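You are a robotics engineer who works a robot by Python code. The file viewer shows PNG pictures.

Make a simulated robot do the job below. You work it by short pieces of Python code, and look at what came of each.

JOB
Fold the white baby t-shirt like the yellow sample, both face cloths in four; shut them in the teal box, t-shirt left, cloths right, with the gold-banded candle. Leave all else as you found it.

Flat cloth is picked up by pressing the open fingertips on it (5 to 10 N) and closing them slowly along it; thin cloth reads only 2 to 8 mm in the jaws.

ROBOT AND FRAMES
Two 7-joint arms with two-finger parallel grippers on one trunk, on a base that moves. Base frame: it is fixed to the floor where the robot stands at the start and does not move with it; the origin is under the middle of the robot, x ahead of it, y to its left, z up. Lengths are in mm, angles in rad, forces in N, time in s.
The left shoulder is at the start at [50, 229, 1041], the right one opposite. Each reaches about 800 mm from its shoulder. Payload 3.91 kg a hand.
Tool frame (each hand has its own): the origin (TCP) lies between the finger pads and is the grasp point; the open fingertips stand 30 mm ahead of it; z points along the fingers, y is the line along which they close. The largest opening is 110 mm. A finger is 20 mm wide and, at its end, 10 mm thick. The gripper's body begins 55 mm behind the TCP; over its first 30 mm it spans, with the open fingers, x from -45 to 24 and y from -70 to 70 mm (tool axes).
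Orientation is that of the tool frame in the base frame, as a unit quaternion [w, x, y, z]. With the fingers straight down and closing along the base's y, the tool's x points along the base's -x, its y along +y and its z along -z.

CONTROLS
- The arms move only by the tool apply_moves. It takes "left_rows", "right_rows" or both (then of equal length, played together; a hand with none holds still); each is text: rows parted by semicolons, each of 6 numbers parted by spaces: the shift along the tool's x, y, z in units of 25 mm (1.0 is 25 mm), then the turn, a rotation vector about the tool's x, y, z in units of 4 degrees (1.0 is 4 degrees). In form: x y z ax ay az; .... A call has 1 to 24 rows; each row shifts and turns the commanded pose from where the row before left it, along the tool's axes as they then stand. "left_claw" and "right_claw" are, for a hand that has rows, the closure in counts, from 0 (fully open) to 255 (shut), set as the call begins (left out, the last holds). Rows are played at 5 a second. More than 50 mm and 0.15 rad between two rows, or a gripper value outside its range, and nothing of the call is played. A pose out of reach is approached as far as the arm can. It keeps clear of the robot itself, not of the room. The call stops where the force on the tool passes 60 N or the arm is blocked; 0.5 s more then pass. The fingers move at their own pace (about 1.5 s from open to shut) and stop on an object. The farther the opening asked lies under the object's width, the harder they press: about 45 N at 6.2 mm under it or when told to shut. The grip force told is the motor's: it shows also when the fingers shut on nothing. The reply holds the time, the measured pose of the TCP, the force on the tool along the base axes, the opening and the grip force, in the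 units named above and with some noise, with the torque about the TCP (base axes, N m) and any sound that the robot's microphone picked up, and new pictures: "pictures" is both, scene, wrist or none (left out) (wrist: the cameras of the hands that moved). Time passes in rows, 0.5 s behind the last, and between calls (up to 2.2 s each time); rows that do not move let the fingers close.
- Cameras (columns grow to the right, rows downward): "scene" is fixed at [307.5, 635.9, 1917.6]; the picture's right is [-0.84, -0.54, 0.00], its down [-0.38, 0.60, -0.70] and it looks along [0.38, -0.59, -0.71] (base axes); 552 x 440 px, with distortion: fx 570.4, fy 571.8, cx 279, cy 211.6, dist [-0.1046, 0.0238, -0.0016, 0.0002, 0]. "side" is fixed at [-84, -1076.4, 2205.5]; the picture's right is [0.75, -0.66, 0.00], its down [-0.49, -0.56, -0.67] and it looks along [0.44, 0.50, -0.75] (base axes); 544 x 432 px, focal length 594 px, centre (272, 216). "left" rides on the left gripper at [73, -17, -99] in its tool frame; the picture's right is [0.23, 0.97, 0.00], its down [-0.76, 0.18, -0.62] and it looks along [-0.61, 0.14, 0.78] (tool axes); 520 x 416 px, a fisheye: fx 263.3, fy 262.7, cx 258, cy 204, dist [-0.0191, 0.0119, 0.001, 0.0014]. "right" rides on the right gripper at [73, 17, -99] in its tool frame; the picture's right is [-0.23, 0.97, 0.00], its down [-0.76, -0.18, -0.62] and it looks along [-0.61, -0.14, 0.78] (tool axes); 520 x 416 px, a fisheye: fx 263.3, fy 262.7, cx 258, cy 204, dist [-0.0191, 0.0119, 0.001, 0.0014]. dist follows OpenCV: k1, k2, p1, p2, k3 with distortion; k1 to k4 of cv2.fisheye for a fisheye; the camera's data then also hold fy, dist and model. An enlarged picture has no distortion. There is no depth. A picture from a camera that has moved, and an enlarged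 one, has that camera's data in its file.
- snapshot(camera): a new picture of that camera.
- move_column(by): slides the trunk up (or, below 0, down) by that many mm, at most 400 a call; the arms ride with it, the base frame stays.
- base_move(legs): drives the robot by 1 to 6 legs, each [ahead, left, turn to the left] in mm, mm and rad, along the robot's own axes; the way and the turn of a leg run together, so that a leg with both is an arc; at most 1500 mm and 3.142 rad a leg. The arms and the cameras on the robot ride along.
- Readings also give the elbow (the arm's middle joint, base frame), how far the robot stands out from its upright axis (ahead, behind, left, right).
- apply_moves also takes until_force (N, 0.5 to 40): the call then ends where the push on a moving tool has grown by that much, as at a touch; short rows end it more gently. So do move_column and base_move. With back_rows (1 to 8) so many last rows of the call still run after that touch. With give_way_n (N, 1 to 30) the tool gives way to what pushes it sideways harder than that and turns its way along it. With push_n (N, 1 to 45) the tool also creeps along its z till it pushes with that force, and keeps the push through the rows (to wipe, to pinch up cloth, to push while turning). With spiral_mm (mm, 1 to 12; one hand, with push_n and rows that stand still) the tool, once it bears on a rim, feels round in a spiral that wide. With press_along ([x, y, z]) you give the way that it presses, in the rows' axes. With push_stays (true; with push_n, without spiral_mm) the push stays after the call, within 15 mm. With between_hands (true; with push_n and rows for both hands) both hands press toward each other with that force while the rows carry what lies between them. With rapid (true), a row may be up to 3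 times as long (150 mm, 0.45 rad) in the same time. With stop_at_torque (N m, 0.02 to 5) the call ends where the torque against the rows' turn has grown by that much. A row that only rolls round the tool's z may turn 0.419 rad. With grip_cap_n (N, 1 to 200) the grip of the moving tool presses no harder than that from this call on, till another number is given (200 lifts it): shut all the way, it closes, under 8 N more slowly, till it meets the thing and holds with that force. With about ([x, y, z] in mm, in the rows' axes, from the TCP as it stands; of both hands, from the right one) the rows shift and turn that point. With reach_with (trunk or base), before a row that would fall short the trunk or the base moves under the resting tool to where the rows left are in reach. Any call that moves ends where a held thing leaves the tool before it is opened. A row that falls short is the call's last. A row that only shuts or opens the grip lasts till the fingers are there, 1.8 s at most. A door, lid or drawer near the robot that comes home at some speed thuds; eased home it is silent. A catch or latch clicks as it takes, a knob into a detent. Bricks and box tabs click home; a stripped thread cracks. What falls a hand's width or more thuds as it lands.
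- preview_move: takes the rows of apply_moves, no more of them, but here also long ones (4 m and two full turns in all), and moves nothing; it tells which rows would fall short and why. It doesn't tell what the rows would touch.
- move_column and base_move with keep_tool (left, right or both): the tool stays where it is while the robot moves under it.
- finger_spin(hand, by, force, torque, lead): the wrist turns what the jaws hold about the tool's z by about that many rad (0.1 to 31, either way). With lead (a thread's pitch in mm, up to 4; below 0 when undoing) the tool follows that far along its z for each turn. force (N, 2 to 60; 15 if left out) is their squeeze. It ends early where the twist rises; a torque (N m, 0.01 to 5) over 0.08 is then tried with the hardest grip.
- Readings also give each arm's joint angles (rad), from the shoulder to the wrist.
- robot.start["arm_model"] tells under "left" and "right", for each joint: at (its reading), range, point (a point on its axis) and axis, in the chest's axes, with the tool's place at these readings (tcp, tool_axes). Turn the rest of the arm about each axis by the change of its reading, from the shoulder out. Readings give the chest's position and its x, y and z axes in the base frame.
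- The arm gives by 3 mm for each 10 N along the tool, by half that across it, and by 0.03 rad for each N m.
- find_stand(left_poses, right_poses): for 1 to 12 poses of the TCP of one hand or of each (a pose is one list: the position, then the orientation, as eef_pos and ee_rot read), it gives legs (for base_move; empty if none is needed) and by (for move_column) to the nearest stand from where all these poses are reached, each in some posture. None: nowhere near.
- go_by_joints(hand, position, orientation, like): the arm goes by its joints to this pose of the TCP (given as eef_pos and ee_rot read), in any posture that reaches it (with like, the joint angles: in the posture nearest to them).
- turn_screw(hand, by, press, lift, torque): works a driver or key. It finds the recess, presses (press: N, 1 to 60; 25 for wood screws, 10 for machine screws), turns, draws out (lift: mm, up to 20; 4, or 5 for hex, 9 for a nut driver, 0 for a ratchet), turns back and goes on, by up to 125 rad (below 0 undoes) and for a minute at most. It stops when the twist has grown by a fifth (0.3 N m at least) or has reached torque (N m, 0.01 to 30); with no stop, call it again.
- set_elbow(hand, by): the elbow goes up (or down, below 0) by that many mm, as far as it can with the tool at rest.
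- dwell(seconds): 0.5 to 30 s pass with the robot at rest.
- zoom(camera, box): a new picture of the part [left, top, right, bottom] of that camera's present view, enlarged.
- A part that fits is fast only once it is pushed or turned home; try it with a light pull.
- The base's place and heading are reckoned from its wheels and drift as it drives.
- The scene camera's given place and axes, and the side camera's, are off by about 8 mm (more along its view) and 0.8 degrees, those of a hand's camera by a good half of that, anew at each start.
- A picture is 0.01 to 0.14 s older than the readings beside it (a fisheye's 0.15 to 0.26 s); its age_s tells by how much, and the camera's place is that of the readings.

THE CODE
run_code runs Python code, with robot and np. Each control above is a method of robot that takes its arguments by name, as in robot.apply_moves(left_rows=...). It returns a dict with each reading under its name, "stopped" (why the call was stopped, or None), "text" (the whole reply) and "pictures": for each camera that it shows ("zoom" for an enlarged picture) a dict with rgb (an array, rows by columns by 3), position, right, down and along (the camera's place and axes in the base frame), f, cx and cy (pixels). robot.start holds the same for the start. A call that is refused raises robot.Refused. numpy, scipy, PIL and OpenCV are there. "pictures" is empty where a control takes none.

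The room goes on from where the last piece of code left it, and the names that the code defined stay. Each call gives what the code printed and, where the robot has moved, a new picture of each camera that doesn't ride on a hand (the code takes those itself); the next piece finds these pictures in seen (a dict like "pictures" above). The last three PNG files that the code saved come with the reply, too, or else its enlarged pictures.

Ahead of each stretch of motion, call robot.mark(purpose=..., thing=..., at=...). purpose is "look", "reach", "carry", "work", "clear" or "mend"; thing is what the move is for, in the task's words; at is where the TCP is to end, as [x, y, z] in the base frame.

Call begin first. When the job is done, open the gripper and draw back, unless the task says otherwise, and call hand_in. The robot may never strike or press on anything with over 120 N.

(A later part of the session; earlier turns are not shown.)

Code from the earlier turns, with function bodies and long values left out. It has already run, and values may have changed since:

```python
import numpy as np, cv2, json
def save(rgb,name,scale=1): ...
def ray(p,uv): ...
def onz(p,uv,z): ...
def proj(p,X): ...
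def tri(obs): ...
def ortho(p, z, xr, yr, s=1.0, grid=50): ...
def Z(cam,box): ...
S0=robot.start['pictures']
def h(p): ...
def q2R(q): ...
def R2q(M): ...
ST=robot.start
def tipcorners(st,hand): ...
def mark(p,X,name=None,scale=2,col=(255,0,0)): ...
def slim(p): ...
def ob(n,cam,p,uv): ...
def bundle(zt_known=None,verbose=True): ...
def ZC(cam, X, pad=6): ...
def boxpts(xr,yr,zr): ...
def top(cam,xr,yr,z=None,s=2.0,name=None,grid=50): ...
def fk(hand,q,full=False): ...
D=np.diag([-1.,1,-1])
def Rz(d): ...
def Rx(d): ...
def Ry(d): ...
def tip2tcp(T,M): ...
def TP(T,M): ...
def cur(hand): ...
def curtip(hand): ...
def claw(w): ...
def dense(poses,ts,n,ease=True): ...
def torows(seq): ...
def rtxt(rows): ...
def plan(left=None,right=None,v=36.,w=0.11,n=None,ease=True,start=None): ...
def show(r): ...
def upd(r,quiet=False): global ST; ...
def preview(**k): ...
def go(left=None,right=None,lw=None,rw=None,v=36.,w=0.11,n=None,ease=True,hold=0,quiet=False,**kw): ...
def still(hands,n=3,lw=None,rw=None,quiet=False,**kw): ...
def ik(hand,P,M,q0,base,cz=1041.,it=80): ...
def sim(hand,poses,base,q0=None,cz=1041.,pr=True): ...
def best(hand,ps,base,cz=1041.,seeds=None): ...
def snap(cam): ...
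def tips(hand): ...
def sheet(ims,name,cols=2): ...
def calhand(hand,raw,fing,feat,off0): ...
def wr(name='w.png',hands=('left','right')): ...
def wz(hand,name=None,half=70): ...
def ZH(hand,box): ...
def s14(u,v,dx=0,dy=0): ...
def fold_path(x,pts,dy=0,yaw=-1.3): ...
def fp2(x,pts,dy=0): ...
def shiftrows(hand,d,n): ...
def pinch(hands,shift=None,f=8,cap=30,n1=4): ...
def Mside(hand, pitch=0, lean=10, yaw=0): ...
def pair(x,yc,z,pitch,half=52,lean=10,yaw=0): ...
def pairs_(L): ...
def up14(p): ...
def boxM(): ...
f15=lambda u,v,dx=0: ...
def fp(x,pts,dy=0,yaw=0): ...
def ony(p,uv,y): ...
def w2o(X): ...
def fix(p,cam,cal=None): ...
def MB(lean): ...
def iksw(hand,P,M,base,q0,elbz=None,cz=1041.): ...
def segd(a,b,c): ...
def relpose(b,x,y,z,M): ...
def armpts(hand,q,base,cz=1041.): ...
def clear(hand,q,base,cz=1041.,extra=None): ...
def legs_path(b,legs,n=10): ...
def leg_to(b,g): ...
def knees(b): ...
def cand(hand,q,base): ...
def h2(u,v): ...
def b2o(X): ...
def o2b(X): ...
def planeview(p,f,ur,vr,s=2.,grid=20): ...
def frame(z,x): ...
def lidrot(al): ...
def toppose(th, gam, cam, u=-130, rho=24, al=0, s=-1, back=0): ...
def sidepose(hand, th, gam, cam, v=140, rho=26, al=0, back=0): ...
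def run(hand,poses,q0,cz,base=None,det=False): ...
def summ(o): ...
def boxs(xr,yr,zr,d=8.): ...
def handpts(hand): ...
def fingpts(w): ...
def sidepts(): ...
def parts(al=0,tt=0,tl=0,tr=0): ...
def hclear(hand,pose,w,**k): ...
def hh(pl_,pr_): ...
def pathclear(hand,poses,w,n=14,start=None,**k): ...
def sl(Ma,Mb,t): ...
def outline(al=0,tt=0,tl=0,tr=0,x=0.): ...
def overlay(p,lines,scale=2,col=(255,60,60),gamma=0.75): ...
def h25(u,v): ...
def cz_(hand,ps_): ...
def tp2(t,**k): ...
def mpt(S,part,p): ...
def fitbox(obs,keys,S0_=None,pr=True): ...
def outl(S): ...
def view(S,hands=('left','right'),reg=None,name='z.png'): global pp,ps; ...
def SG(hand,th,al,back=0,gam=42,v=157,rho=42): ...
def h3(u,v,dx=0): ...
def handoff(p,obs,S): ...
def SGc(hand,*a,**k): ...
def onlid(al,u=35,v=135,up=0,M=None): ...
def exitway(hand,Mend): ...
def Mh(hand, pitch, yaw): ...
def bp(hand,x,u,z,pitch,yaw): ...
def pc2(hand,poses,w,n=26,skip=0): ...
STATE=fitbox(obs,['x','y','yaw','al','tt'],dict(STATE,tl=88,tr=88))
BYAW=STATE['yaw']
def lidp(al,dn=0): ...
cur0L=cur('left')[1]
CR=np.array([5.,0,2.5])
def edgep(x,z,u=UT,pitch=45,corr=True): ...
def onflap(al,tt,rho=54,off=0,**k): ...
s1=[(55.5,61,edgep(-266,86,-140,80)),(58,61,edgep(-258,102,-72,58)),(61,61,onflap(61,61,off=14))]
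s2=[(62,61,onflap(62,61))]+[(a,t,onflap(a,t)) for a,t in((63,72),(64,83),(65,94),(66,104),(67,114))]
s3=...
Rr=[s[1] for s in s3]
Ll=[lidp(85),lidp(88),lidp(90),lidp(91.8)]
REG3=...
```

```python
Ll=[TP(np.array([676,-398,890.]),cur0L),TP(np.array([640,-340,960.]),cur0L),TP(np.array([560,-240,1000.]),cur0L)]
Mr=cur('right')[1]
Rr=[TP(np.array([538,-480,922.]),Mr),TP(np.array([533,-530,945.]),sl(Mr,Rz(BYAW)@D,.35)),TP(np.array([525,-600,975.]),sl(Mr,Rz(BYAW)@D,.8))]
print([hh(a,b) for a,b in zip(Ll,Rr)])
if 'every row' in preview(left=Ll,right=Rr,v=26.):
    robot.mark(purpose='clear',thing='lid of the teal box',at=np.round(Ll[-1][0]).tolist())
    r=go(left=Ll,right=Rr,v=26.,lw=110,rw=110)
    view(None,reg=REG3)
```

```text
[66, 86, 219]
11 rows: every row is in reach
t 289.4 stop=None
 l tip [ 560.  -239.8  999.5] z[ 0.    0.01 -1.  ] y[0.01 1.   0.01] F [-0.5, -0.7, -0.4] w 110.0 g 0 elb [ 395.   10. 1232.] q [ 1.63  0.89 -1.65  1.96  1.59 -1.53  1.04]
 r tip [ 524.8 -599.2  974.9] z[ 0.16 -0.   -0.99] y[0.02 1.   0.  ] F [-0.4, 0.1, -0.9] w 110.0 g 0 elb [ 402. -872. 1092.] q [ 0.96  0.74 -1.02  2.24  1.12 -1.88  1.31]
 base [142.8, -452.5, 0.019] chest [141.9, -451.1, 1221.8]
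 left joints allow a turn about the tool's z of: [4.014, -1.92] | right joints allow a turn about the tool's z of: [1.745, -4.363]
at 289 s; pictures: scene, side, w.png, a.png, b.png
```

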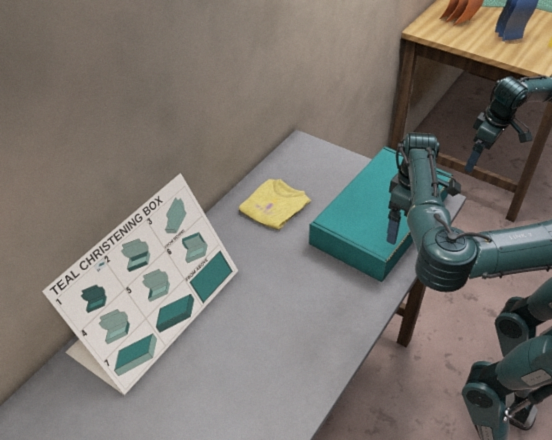

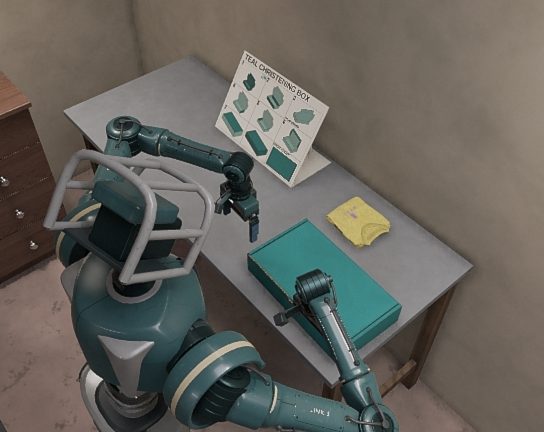

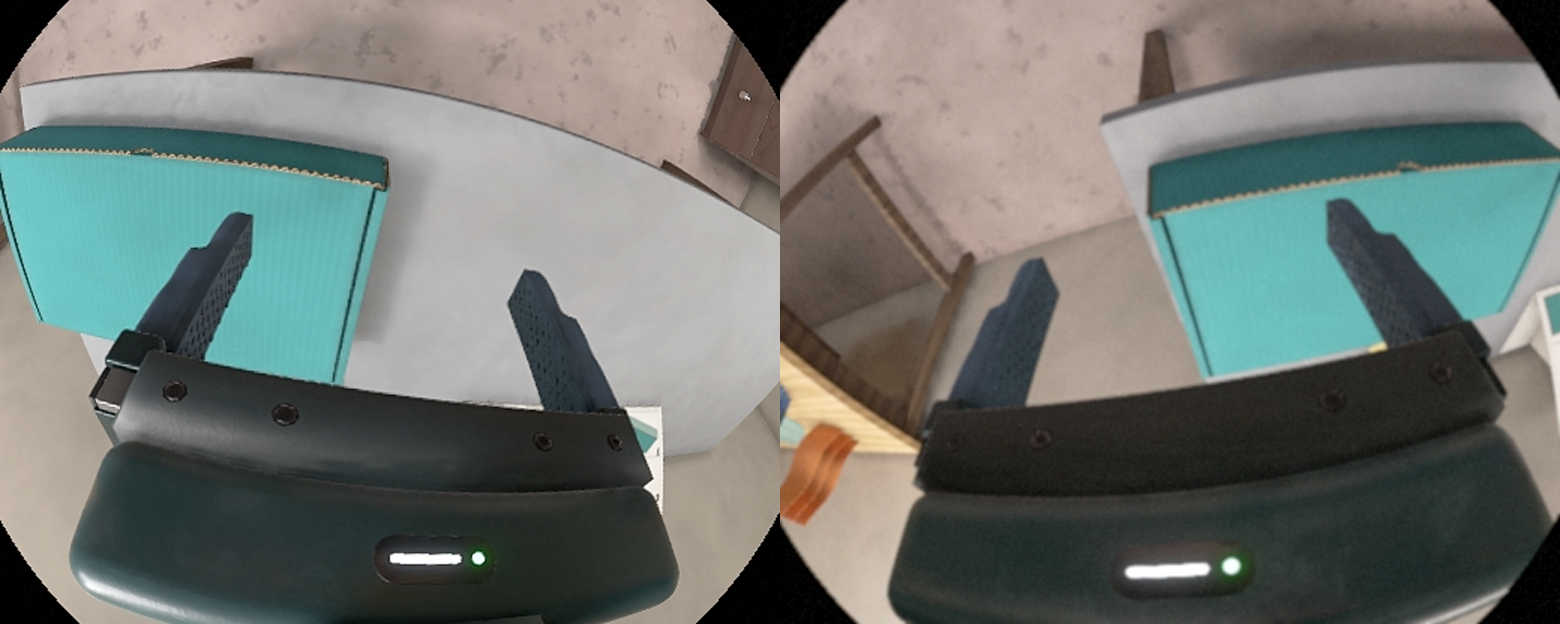

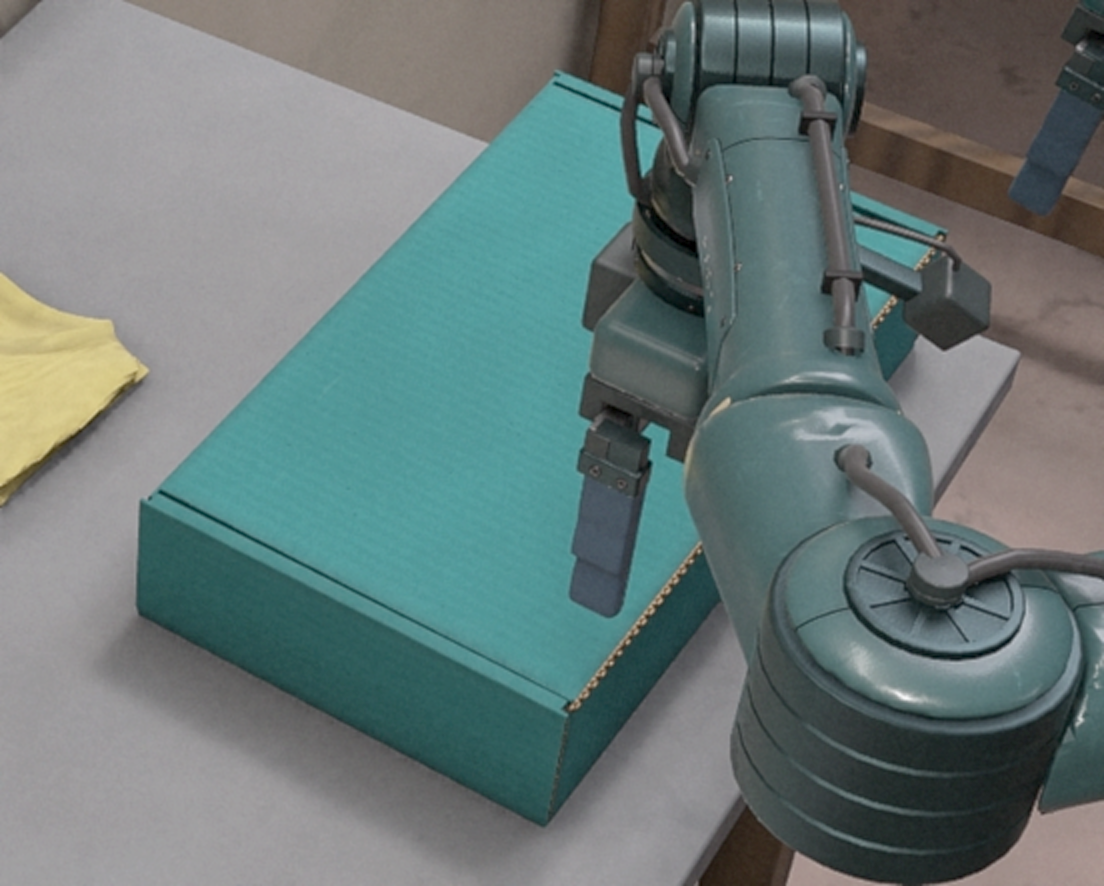

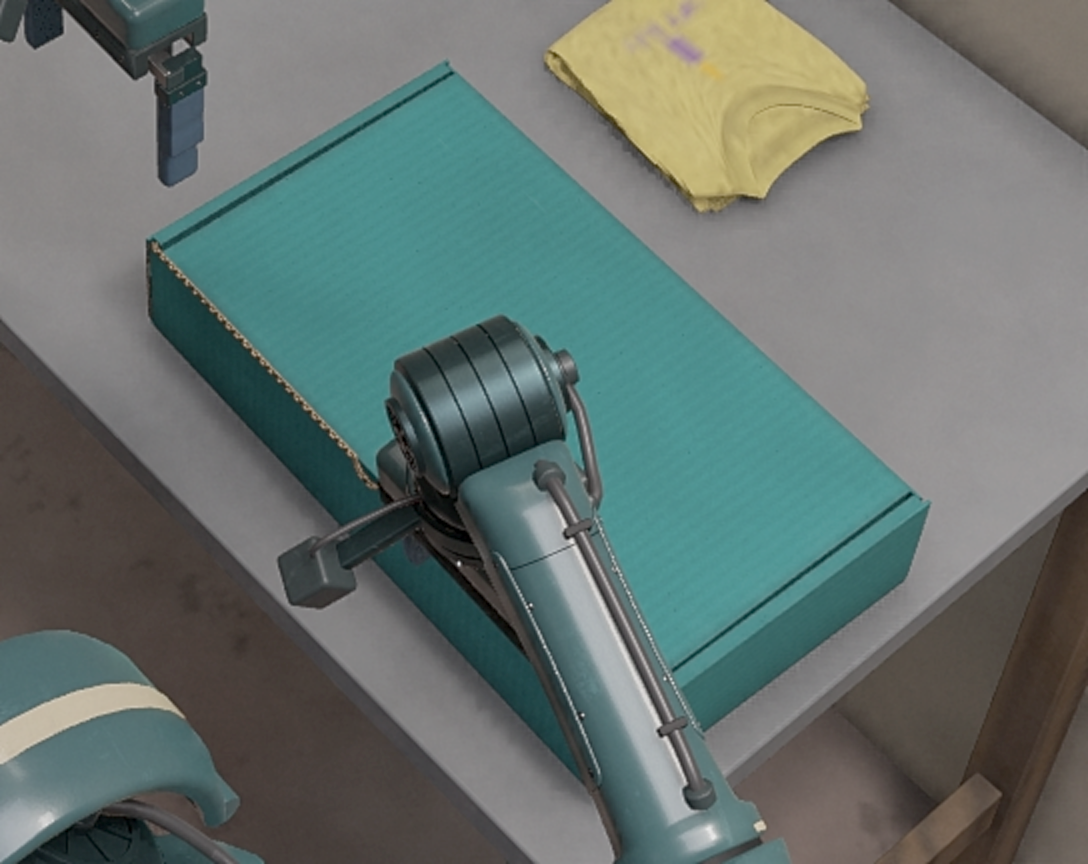

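```python
C_=np.array([[575,-235,840],[575,-290,875],[630,-235,875],[630,-290,840]])
z0=ZC('scene',C_,2); y0=ZC('side',C_,2)
r=upd(robot.dwell(seconds=6.),True)
z1=ZC('scene',C_,2); y1=ZC('side',C_,2)
sheet([z0['rgb'],z1['rgb']],'a.png'); sheet([y0['rgb'],y1['rgb']],'b.png')
now={c:robot.snapshot(camera=c)['pictures'][c]['rgb'] for c in('scene','side')}
save(np.concatenate([np.concatenate([cv2.resize(S0[c]['rgb'],(660,526)),cv2.resize(now[c],(660,526))],1) for c in('scene','side')],0),'c.png')
```

```text
at 295 s; pictures: scene, side, a.png, b.png, c.png
```

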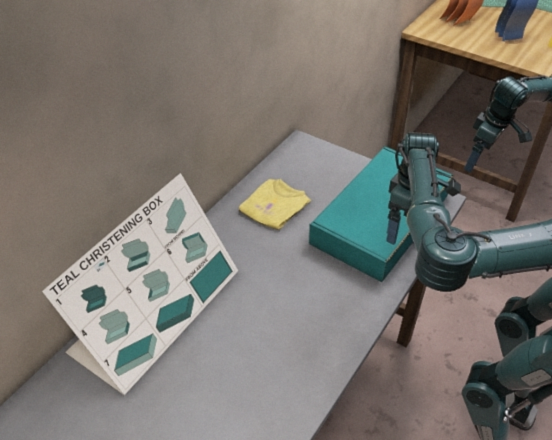

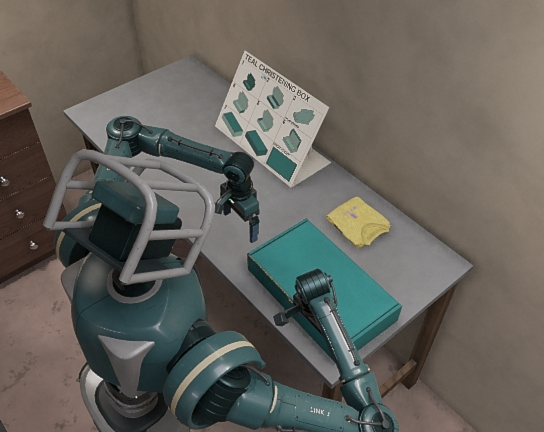

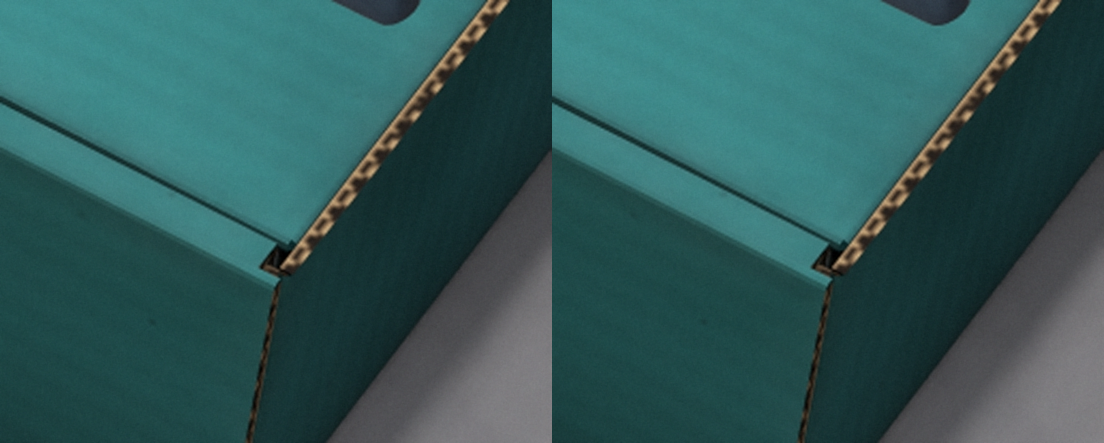

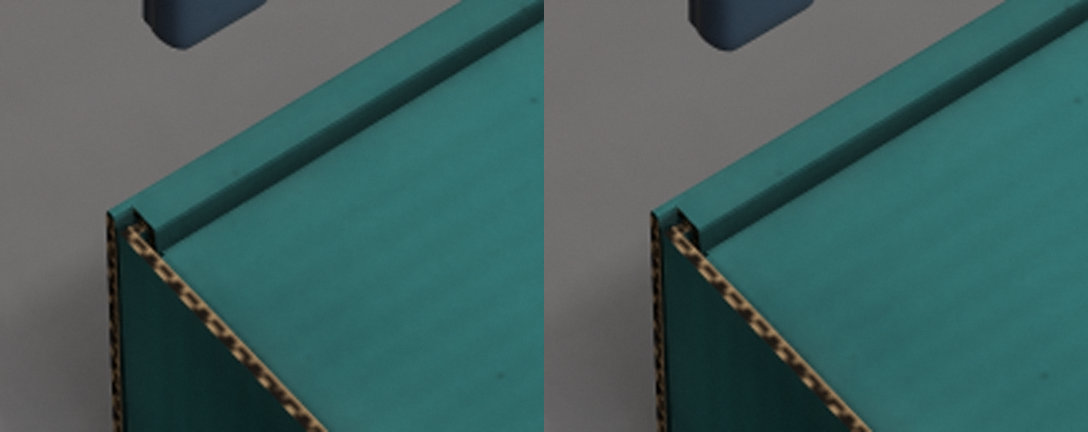

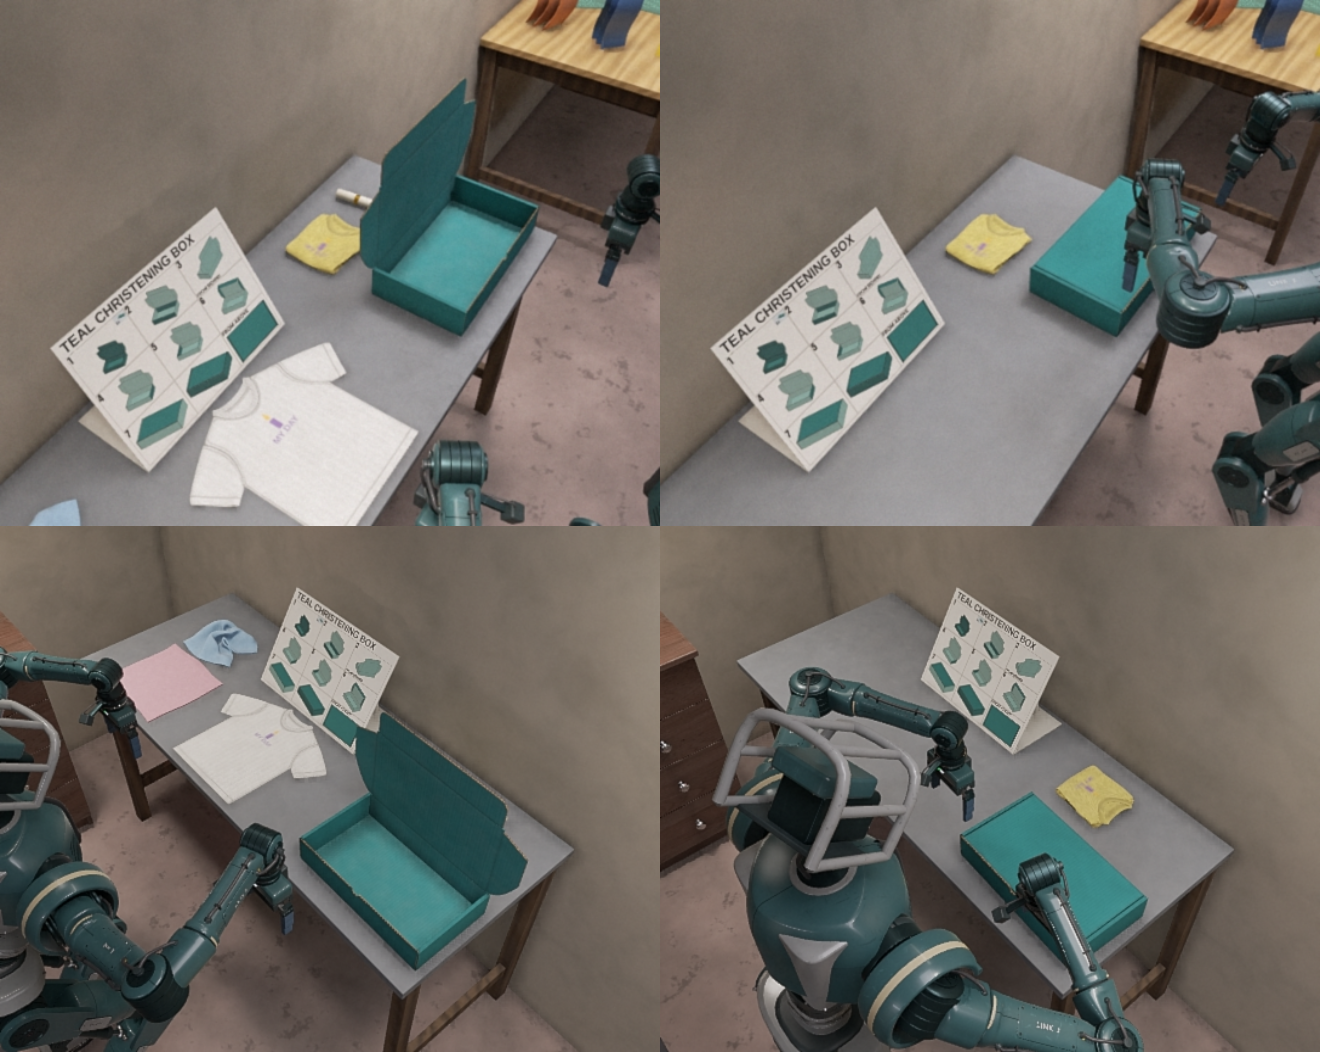

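Request:
hand_in()

```text
Handed in.
```

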